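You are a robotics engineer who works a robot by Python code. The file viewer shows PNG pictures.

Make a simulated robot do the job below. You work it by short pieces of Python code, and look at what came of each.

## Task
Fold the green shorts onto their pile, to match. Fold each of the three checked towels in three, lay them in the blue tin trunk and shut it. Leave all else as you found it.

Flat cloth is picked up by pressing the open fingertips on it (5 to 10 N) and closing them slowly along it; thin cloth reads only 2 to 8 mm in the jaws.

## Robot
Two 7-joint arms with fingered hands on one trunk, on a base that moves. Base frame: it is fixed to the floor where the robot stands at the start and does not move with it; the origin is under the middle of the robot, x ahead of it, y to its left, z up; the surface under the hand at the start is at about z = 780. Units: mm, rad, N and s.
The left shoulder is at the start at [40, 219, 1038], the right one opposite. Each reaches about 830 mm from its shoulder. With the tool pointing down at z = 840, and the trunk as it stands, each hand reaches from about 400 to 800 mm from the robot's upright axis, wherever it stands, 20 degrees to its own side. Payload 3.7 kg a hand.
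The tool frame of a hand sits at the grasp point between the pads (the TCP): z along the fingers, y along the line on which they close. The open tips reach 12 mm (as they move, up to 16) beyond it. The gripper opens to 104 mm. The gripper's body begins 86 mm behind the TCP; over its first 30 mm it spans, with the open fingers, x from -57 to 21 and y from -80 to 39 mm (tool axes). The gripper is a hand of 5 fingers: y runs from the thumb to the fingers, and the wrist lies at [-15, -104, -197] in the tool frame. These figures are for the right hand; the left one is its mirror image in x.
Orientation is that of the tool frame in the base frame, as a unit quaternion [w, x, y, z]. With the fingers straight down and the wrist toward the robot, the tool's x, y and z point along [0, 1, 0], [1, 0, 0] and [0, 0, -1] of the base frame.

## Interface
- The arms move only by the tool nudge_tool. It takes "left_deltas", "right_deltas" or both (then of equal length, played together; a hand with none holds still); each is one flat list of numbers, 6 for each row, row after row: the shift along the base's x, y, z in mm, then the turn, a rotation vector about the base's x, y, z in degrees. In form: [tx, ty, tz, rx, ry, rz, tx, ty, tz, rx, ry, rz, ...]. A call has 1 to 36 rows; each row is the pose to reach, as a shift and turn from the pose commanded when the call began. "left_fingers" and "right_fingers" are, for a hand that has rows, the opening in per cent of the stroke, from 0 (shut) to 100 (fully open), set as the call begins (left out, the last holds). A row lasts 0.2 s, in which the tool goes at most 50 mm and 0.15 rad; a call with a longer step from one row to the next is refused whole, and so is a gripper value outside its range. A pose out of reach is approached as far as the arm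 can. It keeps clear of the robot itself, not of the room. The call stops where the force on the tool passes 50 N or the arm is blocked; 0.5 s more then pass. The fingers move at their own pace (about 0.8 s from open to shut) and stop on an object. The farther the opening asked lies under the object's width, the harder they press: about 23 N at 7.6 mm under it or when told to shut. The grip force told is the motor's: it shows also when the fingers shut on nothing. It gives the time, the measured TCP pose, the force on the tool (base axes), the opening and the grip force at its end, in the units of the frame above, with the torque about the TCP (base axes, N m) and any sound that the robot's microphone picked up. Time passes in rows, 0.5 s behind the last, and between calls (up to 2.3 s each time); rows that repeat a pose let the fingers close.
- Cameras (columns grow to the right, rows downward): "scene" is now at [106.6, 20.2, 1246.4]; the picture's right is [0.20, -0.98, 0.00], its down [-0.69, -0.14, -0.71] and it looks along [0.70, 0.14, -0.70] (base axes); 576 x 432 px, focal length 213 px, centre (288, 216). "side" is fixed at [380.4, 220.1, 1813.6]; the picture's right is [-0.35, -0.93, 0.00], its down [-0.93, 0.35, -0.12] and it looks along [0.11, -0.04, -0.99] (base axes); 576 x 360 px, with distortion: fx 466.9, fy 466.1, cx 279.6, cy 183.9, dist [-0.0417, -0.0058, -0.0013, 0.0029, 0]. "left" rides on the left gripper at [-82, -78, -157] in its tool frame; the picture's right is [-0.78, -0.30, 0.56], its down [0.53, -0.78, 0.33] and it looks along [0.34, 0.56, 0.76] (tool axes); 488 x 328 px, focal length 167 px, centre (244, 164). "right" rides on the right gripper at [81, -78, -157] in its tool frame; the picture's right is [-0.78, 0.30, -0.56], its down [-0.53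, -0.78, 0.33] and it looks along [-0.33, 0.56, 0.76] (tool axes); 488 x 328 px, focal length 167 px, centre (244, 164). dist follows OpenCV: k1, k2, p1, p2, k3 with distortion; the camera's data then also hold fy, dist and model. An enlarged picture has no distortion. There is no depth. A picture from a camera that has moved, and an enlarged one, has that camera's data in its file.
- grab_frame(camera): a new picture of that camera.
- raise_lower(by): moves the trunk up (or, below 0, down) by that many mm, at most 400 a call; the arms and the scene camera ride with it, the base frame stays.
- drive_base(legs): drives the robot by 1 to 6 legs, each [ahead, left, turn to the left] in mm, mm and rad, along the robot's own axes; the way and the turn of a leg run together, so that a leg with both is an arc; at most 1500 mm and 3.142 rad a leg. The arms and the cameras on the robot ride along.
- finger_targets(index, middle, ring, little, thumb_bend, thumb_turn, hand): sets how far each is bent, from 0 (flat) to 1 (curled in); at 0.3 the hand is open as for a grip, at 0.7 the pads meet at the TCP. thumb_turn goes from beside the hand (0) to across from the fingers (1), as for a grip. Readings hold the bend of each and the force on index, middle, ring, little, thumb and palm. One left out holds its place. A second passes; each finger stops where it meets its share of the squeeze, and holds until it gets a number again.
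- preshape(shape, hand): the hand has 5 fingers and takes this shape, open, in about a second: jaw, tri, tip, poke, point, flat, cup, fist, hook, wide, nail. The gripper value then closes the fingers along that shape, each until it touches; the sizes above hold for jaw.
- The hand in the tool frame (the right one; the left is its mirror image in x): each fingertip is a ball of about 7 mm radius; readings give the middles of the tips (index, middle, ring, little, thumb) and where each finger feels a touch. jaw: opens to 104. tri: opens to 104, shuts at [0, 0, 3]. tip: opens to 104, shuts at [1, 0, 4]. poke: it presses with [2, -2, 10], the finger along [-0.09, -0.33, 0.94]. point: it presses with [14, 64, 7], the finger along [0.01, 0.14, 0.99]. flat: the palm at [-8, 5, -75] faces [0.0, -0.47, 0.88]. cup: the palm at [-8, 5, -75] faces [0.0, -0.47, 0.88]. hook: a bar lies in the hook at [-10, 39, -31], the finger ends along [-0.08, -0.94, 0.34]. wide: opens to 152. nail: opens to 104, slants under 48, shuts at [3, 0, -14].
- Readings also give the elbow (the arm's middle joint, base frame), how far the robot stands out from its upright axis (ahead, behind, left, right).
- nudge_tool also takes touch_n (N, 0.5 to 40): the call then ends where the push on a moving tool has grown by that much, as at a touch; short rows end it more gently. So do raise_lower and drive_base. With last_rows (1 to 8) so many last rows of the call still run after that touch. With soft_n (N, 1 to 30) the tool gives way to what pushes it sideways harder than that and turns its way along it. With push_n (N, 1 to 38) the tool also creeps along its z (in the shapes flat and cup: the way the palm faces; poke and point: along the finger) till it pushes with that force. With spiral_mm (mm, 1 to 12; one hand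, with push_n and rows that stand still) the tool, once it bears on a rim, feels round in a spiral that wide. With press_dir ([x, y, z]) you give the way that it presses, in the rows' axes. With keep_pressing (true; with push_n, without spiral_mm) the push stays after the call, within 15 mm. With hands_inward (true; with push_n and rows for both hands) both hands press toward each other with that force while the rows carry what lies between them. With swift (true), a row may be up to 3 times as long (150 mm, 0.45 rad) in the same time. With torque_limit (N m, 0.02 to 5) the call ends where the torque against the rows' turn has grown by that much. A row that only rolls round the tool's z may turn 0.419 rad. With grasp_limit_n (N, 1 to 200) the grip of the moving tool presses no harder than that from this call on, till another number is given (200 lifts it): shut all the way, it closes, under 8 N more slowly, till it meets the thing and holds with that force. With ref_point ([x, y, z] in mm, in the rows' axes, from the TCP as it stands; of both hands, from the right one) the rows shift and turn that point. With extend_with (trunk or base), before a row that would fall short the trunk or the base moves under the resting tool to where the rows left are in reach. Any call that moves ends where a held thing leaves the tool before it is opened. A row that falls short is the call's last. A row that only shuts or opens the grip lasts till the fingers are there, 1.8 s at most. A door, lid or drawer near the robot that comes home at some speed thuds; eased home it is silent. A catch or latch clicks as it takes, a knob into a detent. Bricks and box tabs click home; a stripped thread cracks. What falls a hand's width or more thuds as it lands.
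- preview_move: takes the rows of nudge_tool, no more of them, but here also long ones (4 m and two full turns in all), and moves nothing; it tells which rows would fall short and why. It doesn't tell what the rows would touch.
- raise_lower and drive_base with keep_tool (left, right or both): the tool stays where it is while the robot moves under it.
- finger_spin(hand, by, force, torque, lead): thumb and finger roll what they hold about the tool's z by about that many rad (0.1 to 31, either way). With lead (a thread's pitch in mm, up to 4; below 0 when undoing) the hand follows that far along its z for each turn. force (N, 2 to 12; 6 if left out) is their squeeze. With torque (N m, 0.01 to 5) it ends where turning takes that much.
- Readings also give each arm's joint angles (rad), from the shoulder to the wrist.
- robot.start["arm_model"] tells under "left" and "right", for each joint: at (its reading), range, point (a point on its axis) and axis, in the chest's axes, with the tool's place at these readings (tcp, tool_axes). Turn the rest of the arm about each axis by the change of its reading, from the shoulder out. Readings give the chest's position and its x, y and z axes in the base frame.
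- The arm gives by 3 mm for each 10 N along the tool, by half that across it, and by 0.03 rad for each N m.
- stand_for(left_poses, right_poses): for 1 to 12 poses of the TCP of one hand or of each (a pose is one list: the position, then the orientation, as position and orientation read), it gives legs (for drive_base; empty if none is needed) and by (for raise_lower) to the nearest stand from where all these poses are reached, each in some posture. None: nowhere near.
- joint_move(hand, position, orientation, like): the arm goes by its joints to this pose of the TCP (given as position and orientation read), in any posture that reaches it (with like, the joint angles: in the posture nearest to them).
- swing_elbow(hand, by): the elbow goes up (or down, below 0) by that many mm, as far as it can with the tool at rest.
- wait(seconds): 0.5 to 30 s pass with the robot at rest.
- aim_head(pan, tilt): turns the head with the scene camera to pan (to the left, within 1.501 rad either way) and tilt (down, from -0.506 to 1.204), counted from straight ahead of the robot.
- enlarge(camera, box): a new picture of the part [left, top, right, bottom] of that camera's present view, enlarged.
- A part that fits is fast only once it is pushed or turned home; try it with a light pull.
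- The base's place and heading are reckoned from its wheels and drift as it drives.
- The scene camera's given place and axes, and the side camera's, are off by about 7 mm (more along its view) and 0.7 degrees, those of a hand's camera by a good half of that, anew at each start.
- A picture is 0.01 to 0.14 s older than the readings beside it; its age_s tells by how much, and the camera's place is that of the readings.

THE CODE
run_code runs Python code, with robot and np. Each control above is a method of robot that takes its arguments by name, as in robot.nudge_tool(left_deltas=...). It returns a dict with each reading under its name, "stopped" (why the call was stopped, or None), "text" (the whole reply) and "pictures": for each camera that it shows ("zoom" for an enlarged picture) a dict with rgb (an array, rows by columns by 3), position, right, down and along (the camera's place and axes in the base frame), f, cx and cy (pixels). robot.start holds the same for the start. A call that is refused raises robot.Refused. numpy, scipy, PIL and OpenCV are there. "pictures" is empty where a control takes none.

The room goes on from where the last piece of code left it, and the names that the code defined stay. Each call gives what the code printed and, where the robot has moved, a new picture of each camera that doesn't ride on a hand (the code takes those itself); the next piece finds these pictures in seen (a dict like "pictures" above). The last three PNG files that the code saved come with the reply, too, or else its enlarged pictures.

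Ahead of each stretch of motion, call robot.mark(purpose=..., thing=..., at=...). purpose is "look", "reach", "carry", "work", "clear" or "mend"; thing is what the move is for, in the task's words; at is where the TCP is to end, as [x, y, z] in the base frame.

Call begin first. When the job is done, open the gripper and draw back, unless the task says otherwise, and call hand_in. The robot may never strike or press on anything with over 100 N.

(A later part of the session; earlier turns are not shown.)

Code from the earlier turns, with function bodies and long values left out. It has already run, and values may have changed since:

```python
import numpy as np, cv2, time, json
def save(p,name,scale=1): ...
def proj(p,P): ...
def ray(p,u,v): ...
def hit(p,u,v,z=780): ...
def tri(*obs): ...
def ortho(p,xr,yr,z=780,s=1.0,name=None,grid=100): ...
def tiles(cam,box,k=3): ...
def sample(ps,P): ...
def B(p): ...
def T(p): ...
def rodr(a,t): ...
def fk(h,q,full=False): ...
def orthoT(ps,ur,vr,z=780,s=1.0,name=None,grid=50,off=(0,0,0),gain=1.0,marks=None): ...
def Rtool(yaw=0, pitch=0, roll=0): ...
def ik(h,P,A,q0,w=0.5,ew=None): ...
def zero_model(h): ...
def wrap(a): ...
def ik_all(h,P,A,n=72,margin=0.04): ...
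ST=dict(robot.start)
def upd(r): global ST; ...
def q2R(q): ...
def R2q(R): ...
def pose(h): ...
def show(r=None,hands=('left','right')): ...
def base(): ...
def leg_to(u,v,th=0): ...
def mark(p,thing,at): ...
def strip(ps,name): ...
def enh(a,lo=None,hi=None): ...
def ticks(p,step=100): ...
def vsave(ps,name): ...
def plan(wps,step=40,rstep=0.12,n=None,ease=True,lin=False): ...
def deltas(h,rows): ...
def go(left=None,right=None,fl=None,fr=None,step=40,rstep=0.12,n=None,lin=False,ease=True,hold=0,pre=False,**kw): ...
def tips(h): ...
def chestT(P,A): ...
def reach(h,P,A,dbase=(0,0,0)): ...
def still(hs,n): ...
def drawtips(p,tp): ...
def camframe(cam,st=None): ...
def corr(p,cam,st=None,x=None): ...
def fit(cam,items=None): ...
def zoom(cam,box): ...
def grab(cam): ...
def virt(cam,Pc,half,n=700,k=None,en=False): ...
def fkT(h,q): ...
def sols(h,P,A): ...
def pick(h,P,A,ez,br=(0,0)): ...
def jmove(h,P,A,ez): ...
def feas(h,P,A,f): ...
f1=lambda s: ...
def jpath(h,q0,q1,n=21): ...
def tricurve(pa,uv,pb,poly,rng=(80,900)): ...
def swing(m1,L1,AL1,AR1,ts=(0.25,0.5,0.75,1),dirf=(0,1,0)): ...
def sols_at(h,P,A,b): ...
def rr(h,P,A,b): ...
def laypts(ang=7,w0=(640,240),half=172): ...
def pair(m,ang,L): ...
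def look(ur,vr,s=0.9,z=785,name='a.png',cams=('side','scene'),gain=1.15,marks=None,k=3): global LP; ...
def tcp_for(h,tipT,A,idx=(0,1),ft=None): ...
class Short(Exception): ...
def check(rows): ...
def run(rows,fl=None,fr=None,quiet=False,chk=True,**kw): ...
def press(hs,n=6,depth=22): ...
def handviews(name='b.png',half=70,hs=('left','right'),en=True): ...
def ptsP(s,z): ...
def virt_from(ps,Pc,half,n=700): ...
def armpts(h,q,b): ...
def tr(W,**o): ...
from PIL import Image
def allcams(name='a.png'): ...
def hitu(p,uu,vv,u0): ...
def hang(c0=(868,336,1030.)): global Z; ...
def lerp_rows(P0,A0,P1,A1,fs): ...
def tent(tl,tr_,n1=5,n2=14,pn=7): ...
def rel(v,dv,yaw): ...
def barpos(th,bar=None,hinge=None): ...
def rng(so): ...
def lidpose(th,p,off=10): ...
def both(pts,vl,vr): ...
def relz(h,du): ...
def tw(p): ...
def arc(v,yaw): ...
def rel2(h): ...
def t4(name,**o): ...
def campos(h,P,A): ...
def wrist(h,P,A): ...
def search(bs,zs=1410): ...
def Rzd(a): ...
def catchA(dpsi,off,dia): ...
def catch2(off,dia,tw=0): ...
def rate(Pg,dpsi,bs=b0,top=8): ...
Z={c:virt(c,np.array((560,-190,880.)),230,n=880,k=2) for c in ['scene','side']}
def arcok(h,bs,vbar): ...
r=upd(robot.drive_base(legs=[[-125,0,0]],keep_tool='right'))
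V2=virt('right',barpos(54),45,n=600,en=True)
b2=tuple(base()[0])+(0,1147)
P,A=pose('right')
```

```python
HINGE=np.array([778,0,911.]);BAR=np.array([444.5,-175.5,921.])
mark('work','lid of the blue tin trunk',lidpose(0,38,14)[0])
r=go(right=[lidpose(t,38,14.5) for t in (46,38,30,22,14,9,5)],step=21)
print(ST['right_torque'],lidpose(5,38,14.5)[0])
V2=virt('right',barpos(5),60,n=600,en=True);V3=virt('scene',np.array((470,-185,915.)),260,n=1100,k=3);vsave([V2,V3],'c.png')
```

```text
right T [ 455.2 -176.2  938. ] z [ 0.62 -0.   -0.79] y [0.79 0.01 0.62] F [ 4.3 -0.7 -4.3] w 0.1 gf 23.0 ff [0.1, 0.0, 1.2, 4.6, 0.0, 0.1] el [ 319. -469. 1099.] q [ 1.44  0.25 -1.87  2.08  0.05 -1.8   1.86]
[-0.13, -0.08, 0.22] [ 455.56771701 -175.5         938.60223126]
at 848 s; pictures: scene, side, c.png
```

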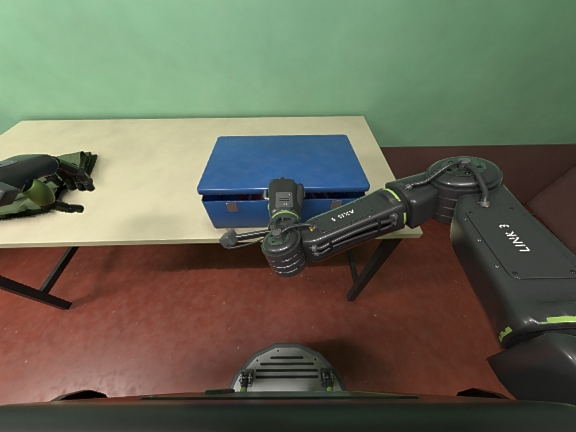

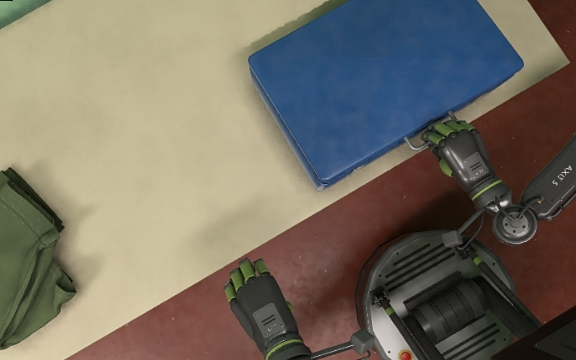

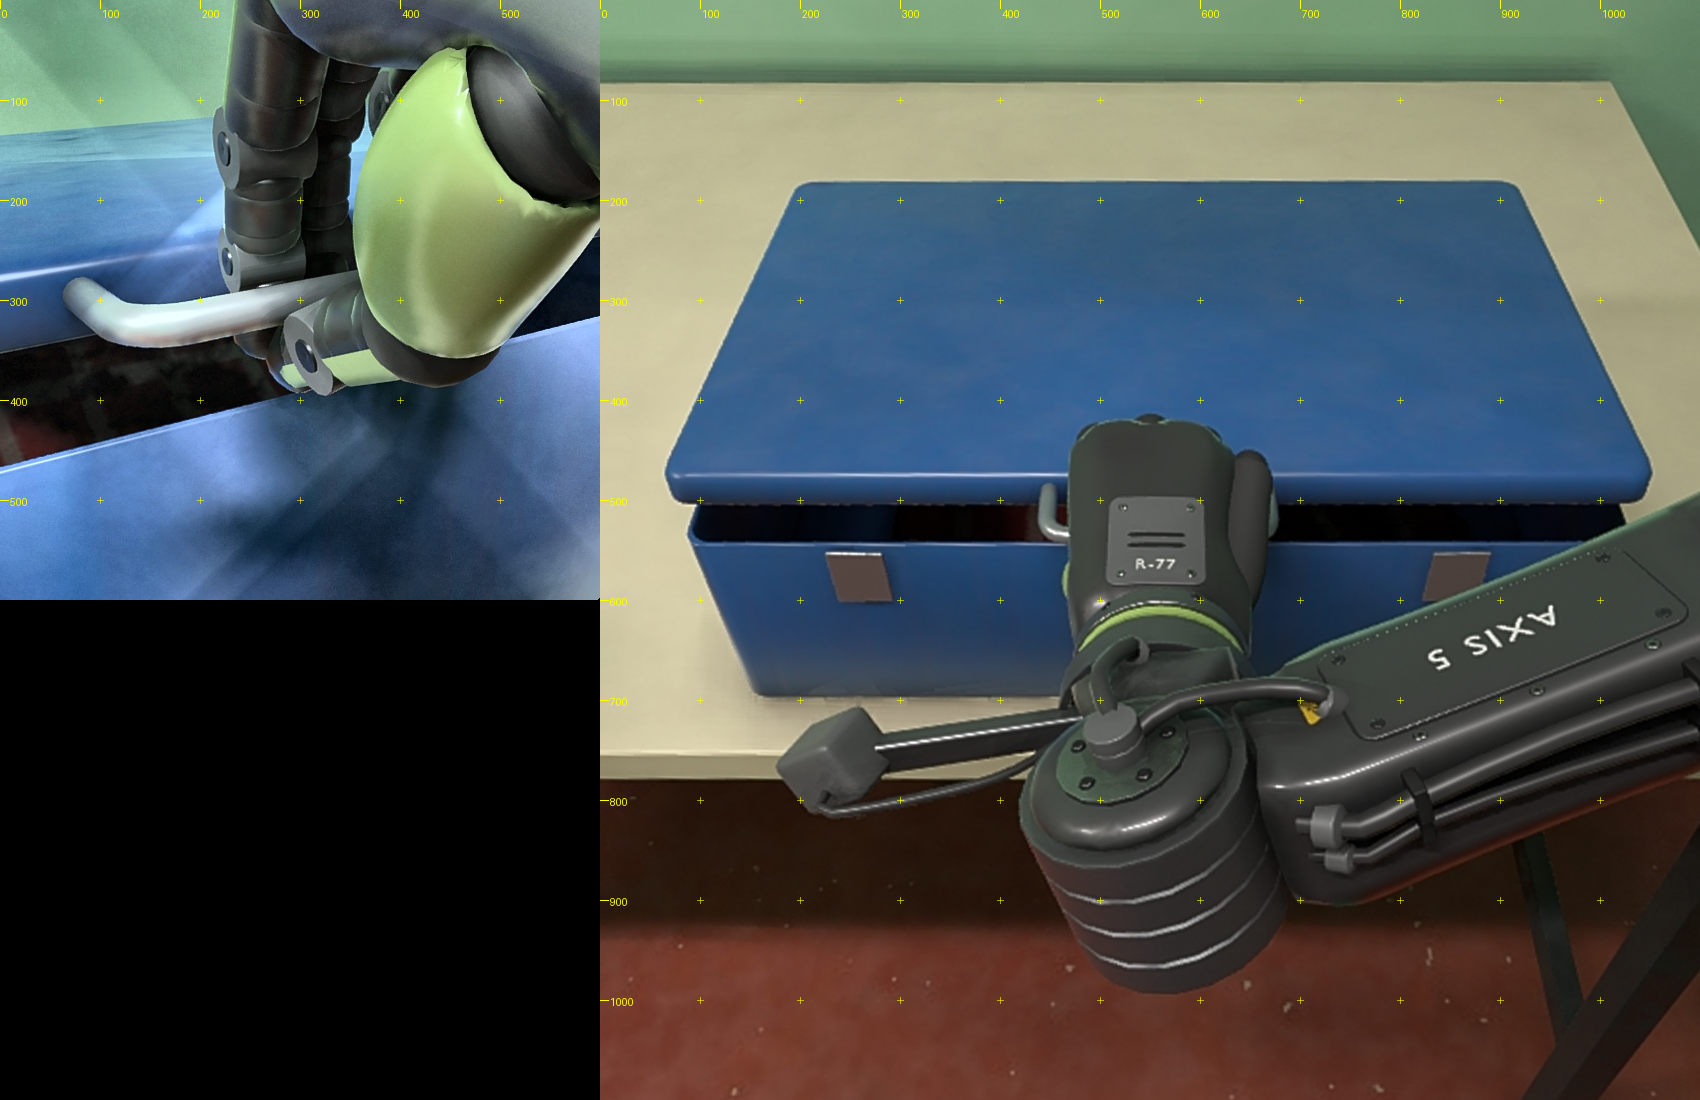

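```python
rows={'right':[lidpose(t,38,15) for t in (4.2,3.4,2.6,1.9,1.3,0.8,0.35,0,-0.3,-0.6,-0.9)]}
r=run(rows,touch_n=6)
print(r['stopped']);print(ST['right_torque'],ST.get('right_touch'))
V2=virt('right',barpos(0),60,n=600,en=True);V3=virt('scene',np.array((470,-185,915.)),260,n=1100,k=3);vsave([V2,V3],'c.png')
```

```text
right T [ 455.2 -174.1  906.7] z [ 0.62  0.   -0.79] y [ 0.79 -0.    0.62] F [ 1.8 -1.   1.3] w 0.1 gf 22.9 ff [0.1, 0.1, 0.1, 3.7, 0.1, 0.1] el [ 315. -467. 1083.] q [ 1.38  0.23 -1.93  2.03 -0.02 -1.78  1.92]
None
[-0.1, 0.0, 0.17] [None, None, None, [-43.9, 5.0, -13.3], None]
at 851 s; pictures: scene, side, c.png
```

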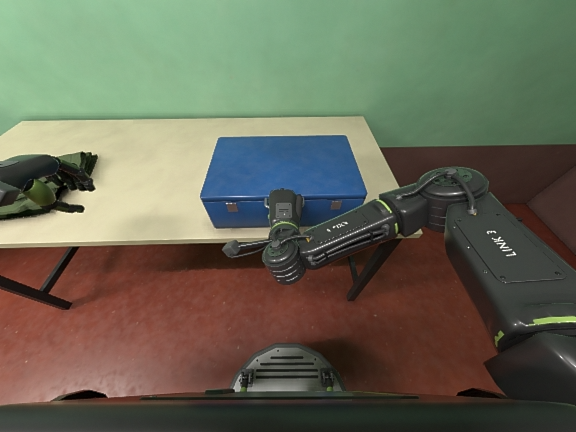

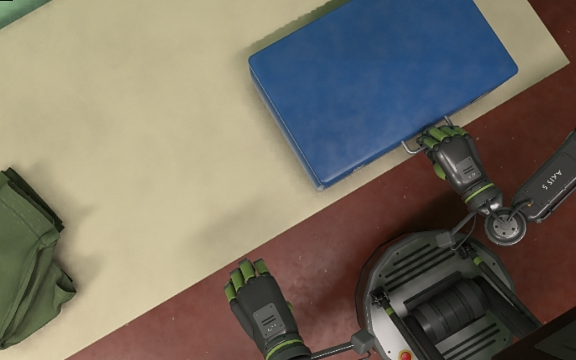

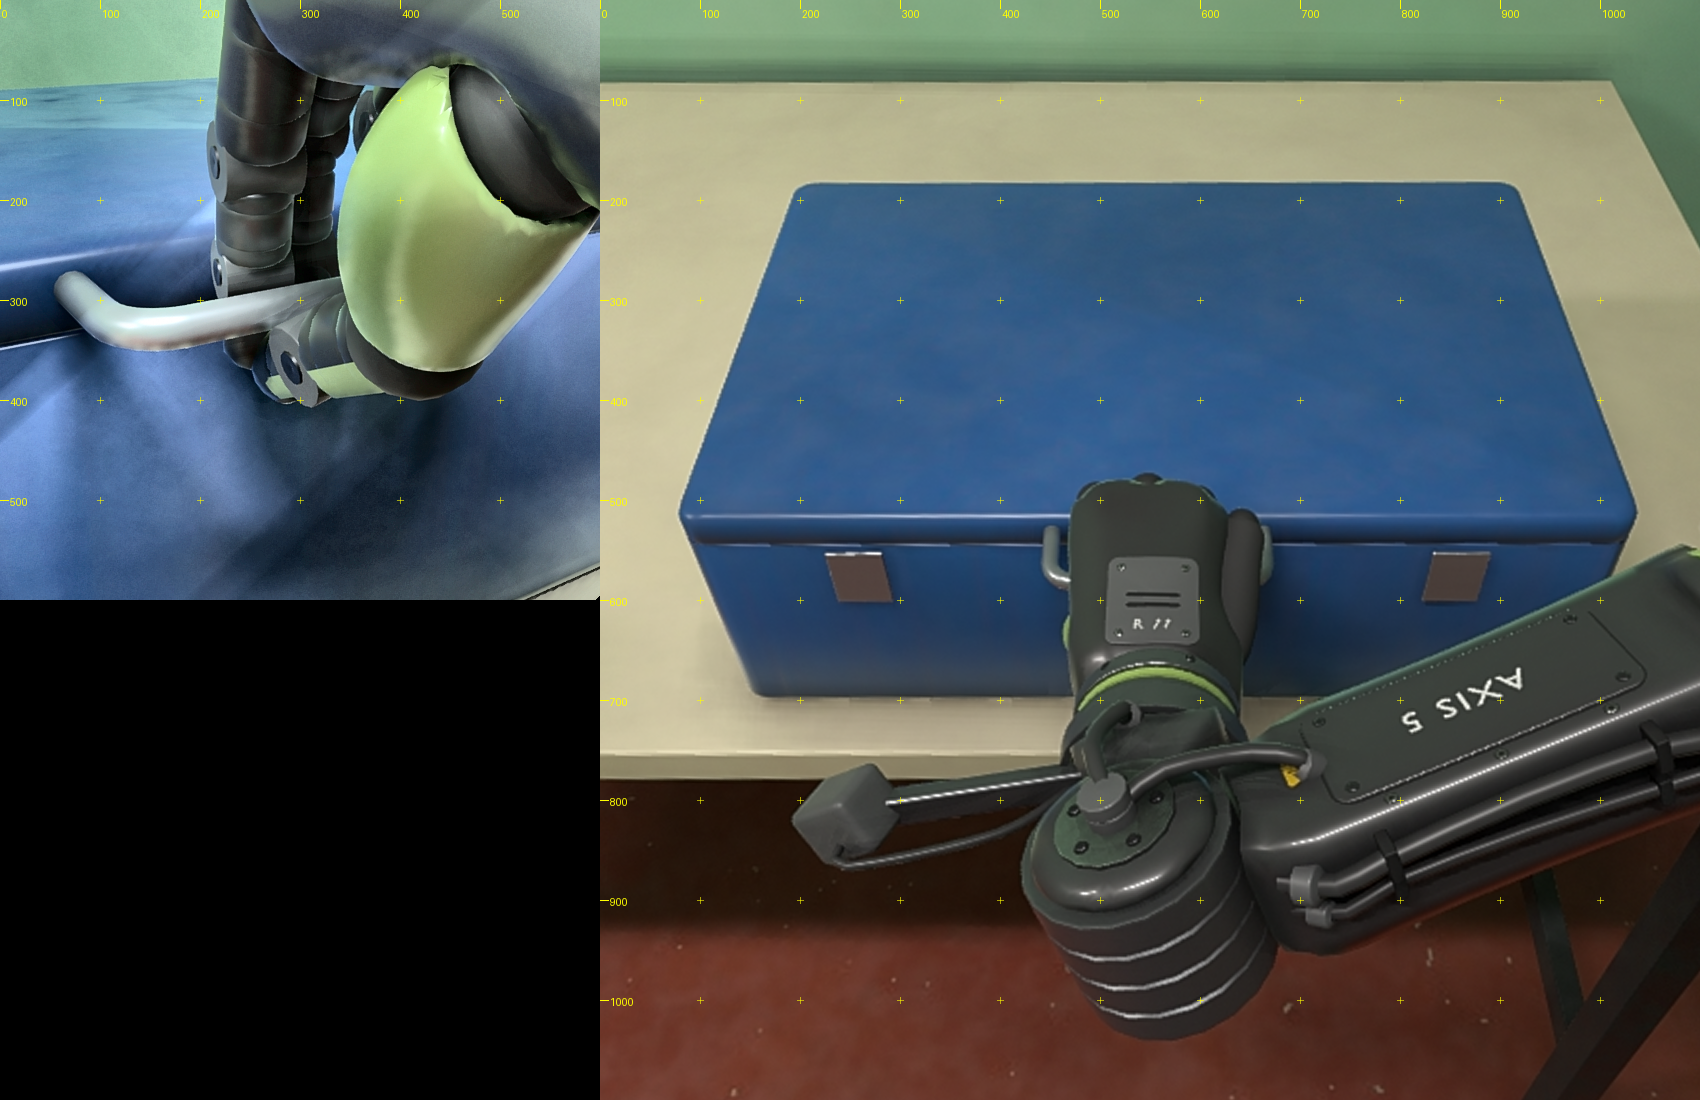

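```python
P,A=pose('right');y,z=A[:,1],A[:,2]
mark('clear','handle of the blue tin trunk',(370,-400,1040))
rows={'right':[(P-2*z-1*y,A),(P-5*z-2.5*y,A),(P-14*z-2*y,A),(P-28*z-1*y,A),(P-46*z,A)]}
r=run(rows,fr=20)
wr=[(P-78*z+[0,-25,0],Rtool(0,35,0)),((385,-290,1010),Rtool(0,27,0)),((375,-400,1040),Rtool(0,20,0))]
PL,AL=pose('left')
r=go(right=wr,left=[(PL+[-3,0,2],AL),(PL+[-6,0,5],AL),(PL+[-10,0,10],AL)],fr=100,fl=100,hold=1)
Z={'a':virt('scene',np.array((560,-185,900.)),300,n=880,k=3),'b':virt('side',np.array((600,-150,900.)),330,n=880,k=2)}
vsave(list(Z.values()),'c.png')
```

```text
right T [ 425.7 -175.4  940.5] z [ 0.61 -0.   -0.79] y [ 0.79 -0.01  0.61] F [0.9 0.  0.6] w 21.0 gf 0.0 ff [0.0, 0.0, 0.0, 0.0, 0.1, 0.1] el [ 317. -460. 1091.] q [ 1.4   0.22 -1.86  2.15  0.03 -1.92  1.87]
Traceback (most recent call last):
  File "code269", line 7, in <module>
    r=go(right=wr,left=[(PL+[-3,0,2],AL),(PL+[-6,0,5],AL),(PL+[-10,0,10],AL)],fr=100,fl=100,hold=1)
  File "code14", line 51, in go
    return run(rows,fl,fr,**kw)
  File "code57", line 9, in run
    if chk: check(rows)
            ~~~~~^^^^^^
  File "code57", line 6, in check
    if 'every row is in reach' not in t: raise Short(t)
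                                         ^^^^^^^^^^^^^^
Short: right hand would fall short: row 5, 6, 7, 8, 9, 10 (row 5: joint 4 at its end (1 is at the shoulder); short by 28.0 mm and 0.035 rad; the last pose is in reach with the trunk moved by -100.0 mm; with extend_with the robot looks for a place from which the rows are in reach)
at 853 s; pictures: scene, side
```

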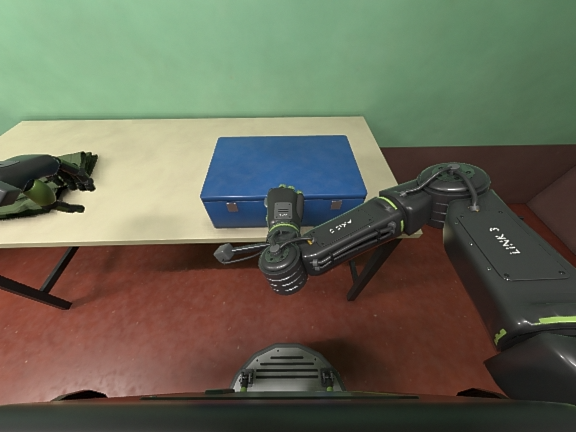

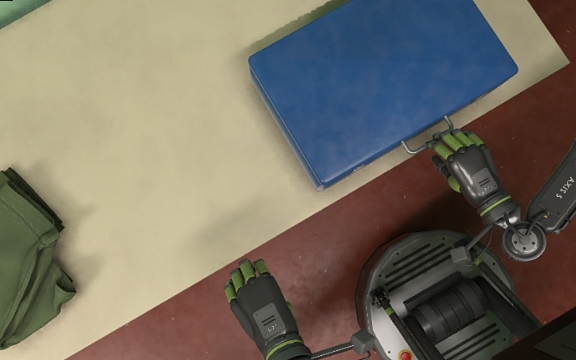

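```python
PL,AL=pose('left')
mark('clear','blue tin trunk',(270,-195,1020))
r=go(right=[((418,-183,980),Rtool(0,33,0)),((418,-195,1020),Rtool(0,27,0))],left=[(PL+[0,0,2],AL),(PL+[0,0,4],AL)],fr=100,fl=100,step=25,hold=1)
r=upd(robot.drive_base(legs=[[-150,0,0]]));print(r['stopped'],base());show()
Z={'a':virt('scene',np.array((560,-185,900.)),300,n=880,k=4),'b':virt('side',np.array((600,-150,900.)),330,n=880,k=2)}
vsave(list(Z.values()),'c.png')
Z={'a':virt('scene',np.array((690,715,830.)),270,n=880,k=6),'b':virt('left',np.array((690,715,830.)),270,n=880,k=5)}
vsave(list(Z.values()),'b.png')
```

```text
left T [ 379.2  216.5 1033. ] z [ 0.28 -0.   -0.96] y [0.96 0.   0.28] F [-0.4 -0.5  0. ] w 96.8 gf 0.0 ff [0.1, 0.0, 0.1, 0.0, 0.0, 0.1] el [ -46.  339. 1152.] q [ 1.53  1.83 -1.34  2.27  1.24 -0.9   0.6 ]
right T [ 416.6 -195.7 1019.8] z [ 0.46  0.   -0.89] y [0.89 0.   0.46] F [-0.6 -0.4 -0.8] w 95.6 gf 0.1 ff [0.0, 0.1, 0.1, 0.0, 0.0, 0.0] el [ 318. -496. 1141.] q [ 1.55  0.33 -1.54  2.26  0.47 -1.9   1.7 ]
None (array([-177.7, -189.8]), -0.005, 1143.7)
left T [ 228.9  219.3 1034. ] z [ 0.28 -0.   -0.96] y [0.96 0.01 0.28] F [-0.1 -0.3  0.4] w 96.8 gf 0.0 ff [0.0, 0.0, 0.0, 0.0, 0.0, 0.0] el [-197.  341. 1146.] q [ 1.53  1.83 -1.34  2.26  1.24 -0.9   0.6 ]
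right T [ 266.  -194.1 1019.7] z [ 0.46  0.   -0.89] y [0.89 0.   0.46] F [-0.1  0.6 -0.3] w 95.6 gf 0.1 ff [0.0, 0.0, 0.0, 0.0, 0.1, 0.0] el [ 167. -491. 1140.] q [ 1.55  0.33 -1.54  2.26  0.47 -1.9   1.7 ]
at 875 s; pictures: scene, side, c.png, b.png
```

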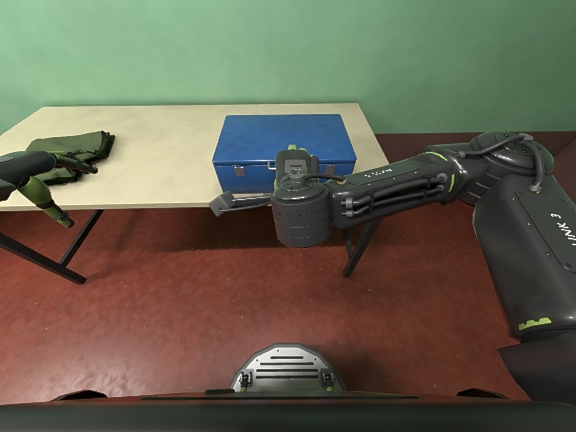

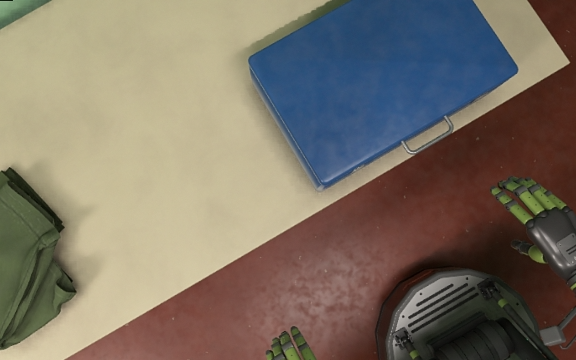

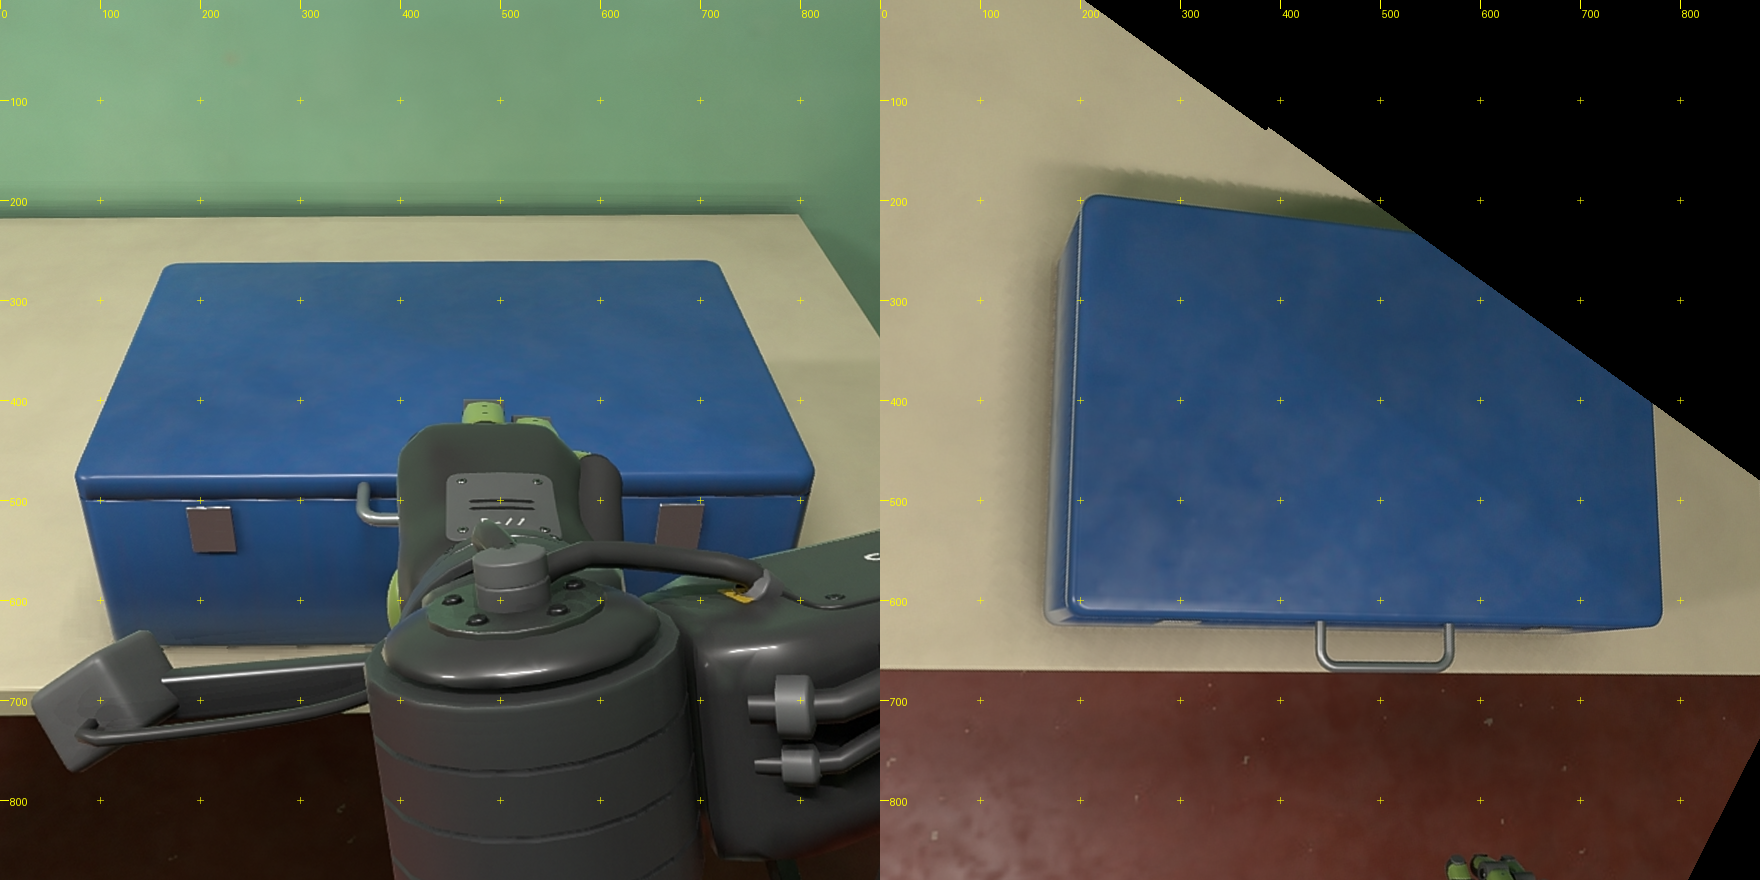

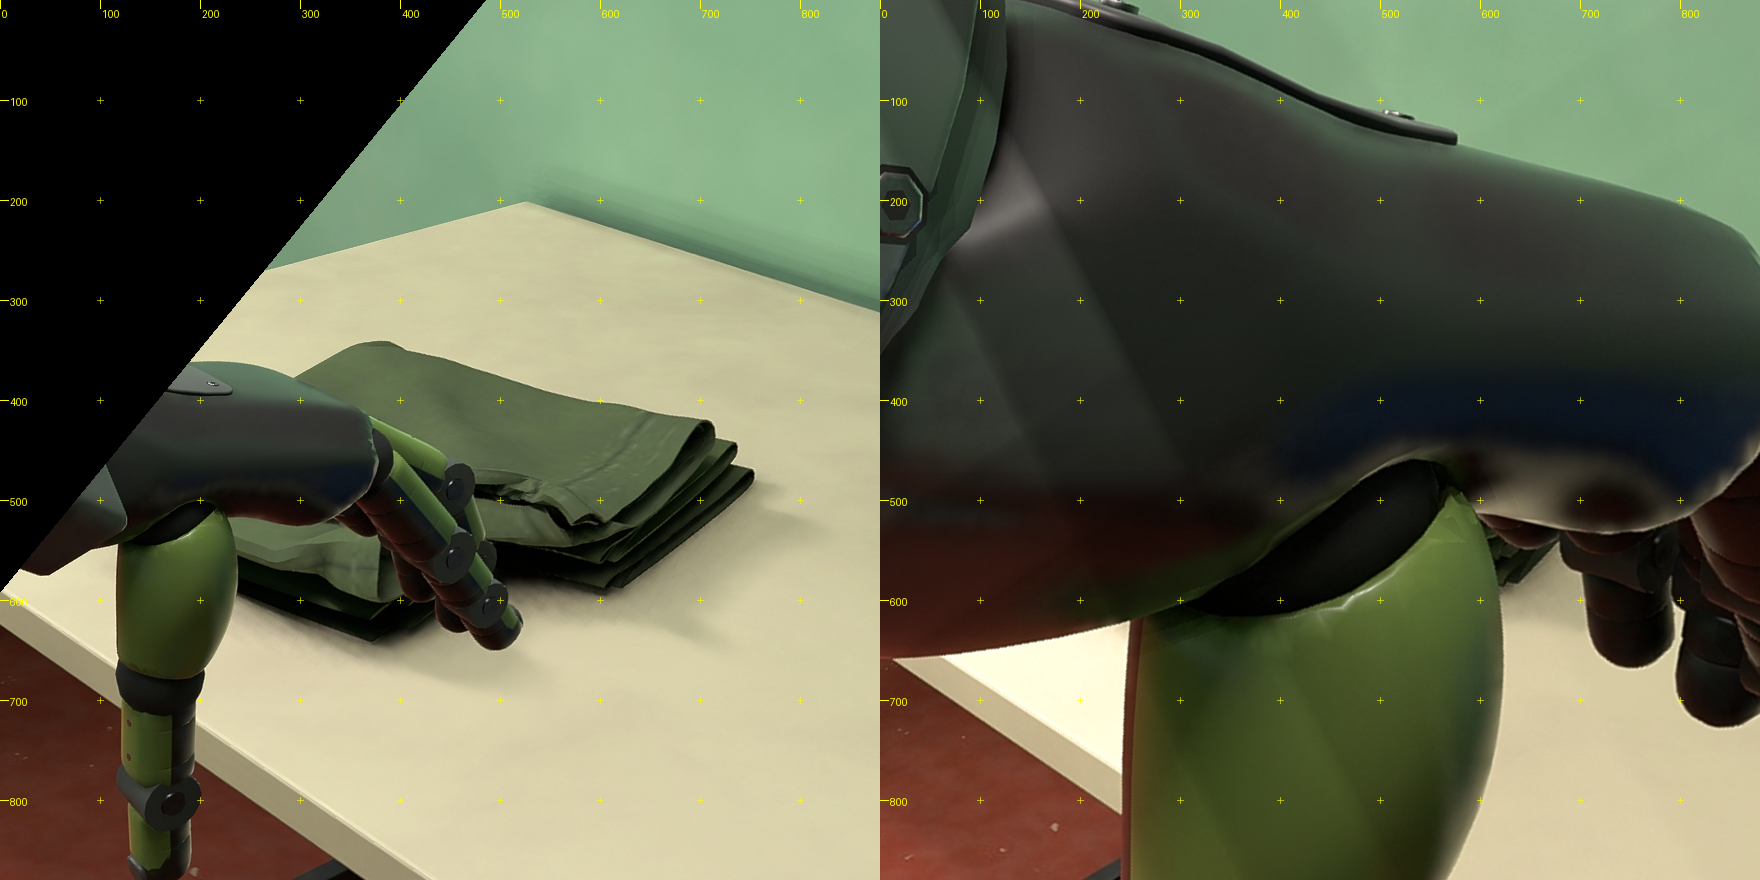

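```python
print(r['text'][:2500])
a=robot.start['pictures']['side']['rgb'];b=grab('side')['rgb']
Image.fromarray(np.hstack([np.asarray(a),np.asarray(b),(np.asarray(a).astype(int)+np.asarray(b))//2]).astype(np.uint8)).save('a.png')
```

```text
time_s: 857.0
left_position: [188.8, 254.7, 1034.0]
left_orientation: [0.091, 0.635, 0.76, 0.106]
left_ft_force: [-0.1, -0.3, 0.4]
left_torque: [0.02, 0.01, 0.02]
left_width: 96.8
left_gripper_force: 0.0
left_shape: jaw
left_bend: [0.3, 0.3, 0.3, 0.31, 0.33, 0.97]
left_finger forces: [0.0, 0.0, 0.0, 0.0, 0.0, 0.0]
left_fingertips: [[-5.8, 58.7, 2.6], [10.8, 58.6, 3.6], [28.2, 59.4, -0.6], [43.3, 56.9, -19.5], [0.5, -60.3, 1.9]]
left_joint angles: [1.532, 1.827, -1.335, 2.265, 1.236, -0.901, 0.6]
left_elbow: [-251.1, 303.2, 1146.4]
right_position: [294.9, -146.6, 1019.7]
right_orientation: [0.151, 0.626, 0.744, 0.181]
right_ft_force: [-0.2, 0.6, -0.3]
right_torque: [0.02, -0.02, 0.01]
right_width: 95.6
right_gripper_force: 0.1
right_shape: jaw
right_bend: [0.31, 0.3, 0.3, 0.32, 0.35, 0.97]
right_finger forces: [0.0, 0.0, 0.0, 0.0, 0.1, 0.0]
right_fingertips: [[6.1, 59.4, 3.1], [-11.3, 58.5, 3.6], [-26.6, 60.5, 0.5], [-43.1, 55.2, -18.8], [-1.0, -59.2, 0.9]]
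right_joint angles: [1.553, 0.326, -1.539, 2.26, 0.468, -1.901, 1.703]
right_elbow: [247.4, -456.2, 1140.2]
trunk travel left (down, up): [-381.0, 91.0]
robot x, y, heading: [-143.2, -217.0, 0.164]
stands out: [509.0, 357.0, 598.0, 362.0]
chest position: [-144.0, -212.8, 1143.7]
chest axes: [[0.987, 0.1607, -0.0005], [-0.1607, 0.987, -0.0018], [0.0002, 0.0019, 1.0]]
head pan, tilt: [0.002, 0.902]
stops so far: 1
at 877 s; pictures: a.png
```

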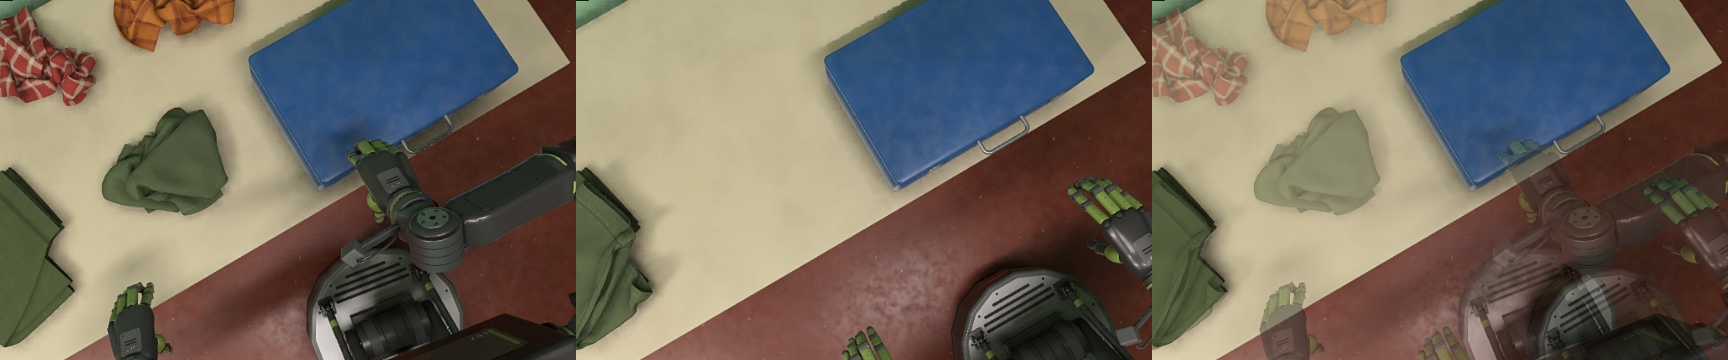

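Request:
hand_in()

```text
Handed in.
```

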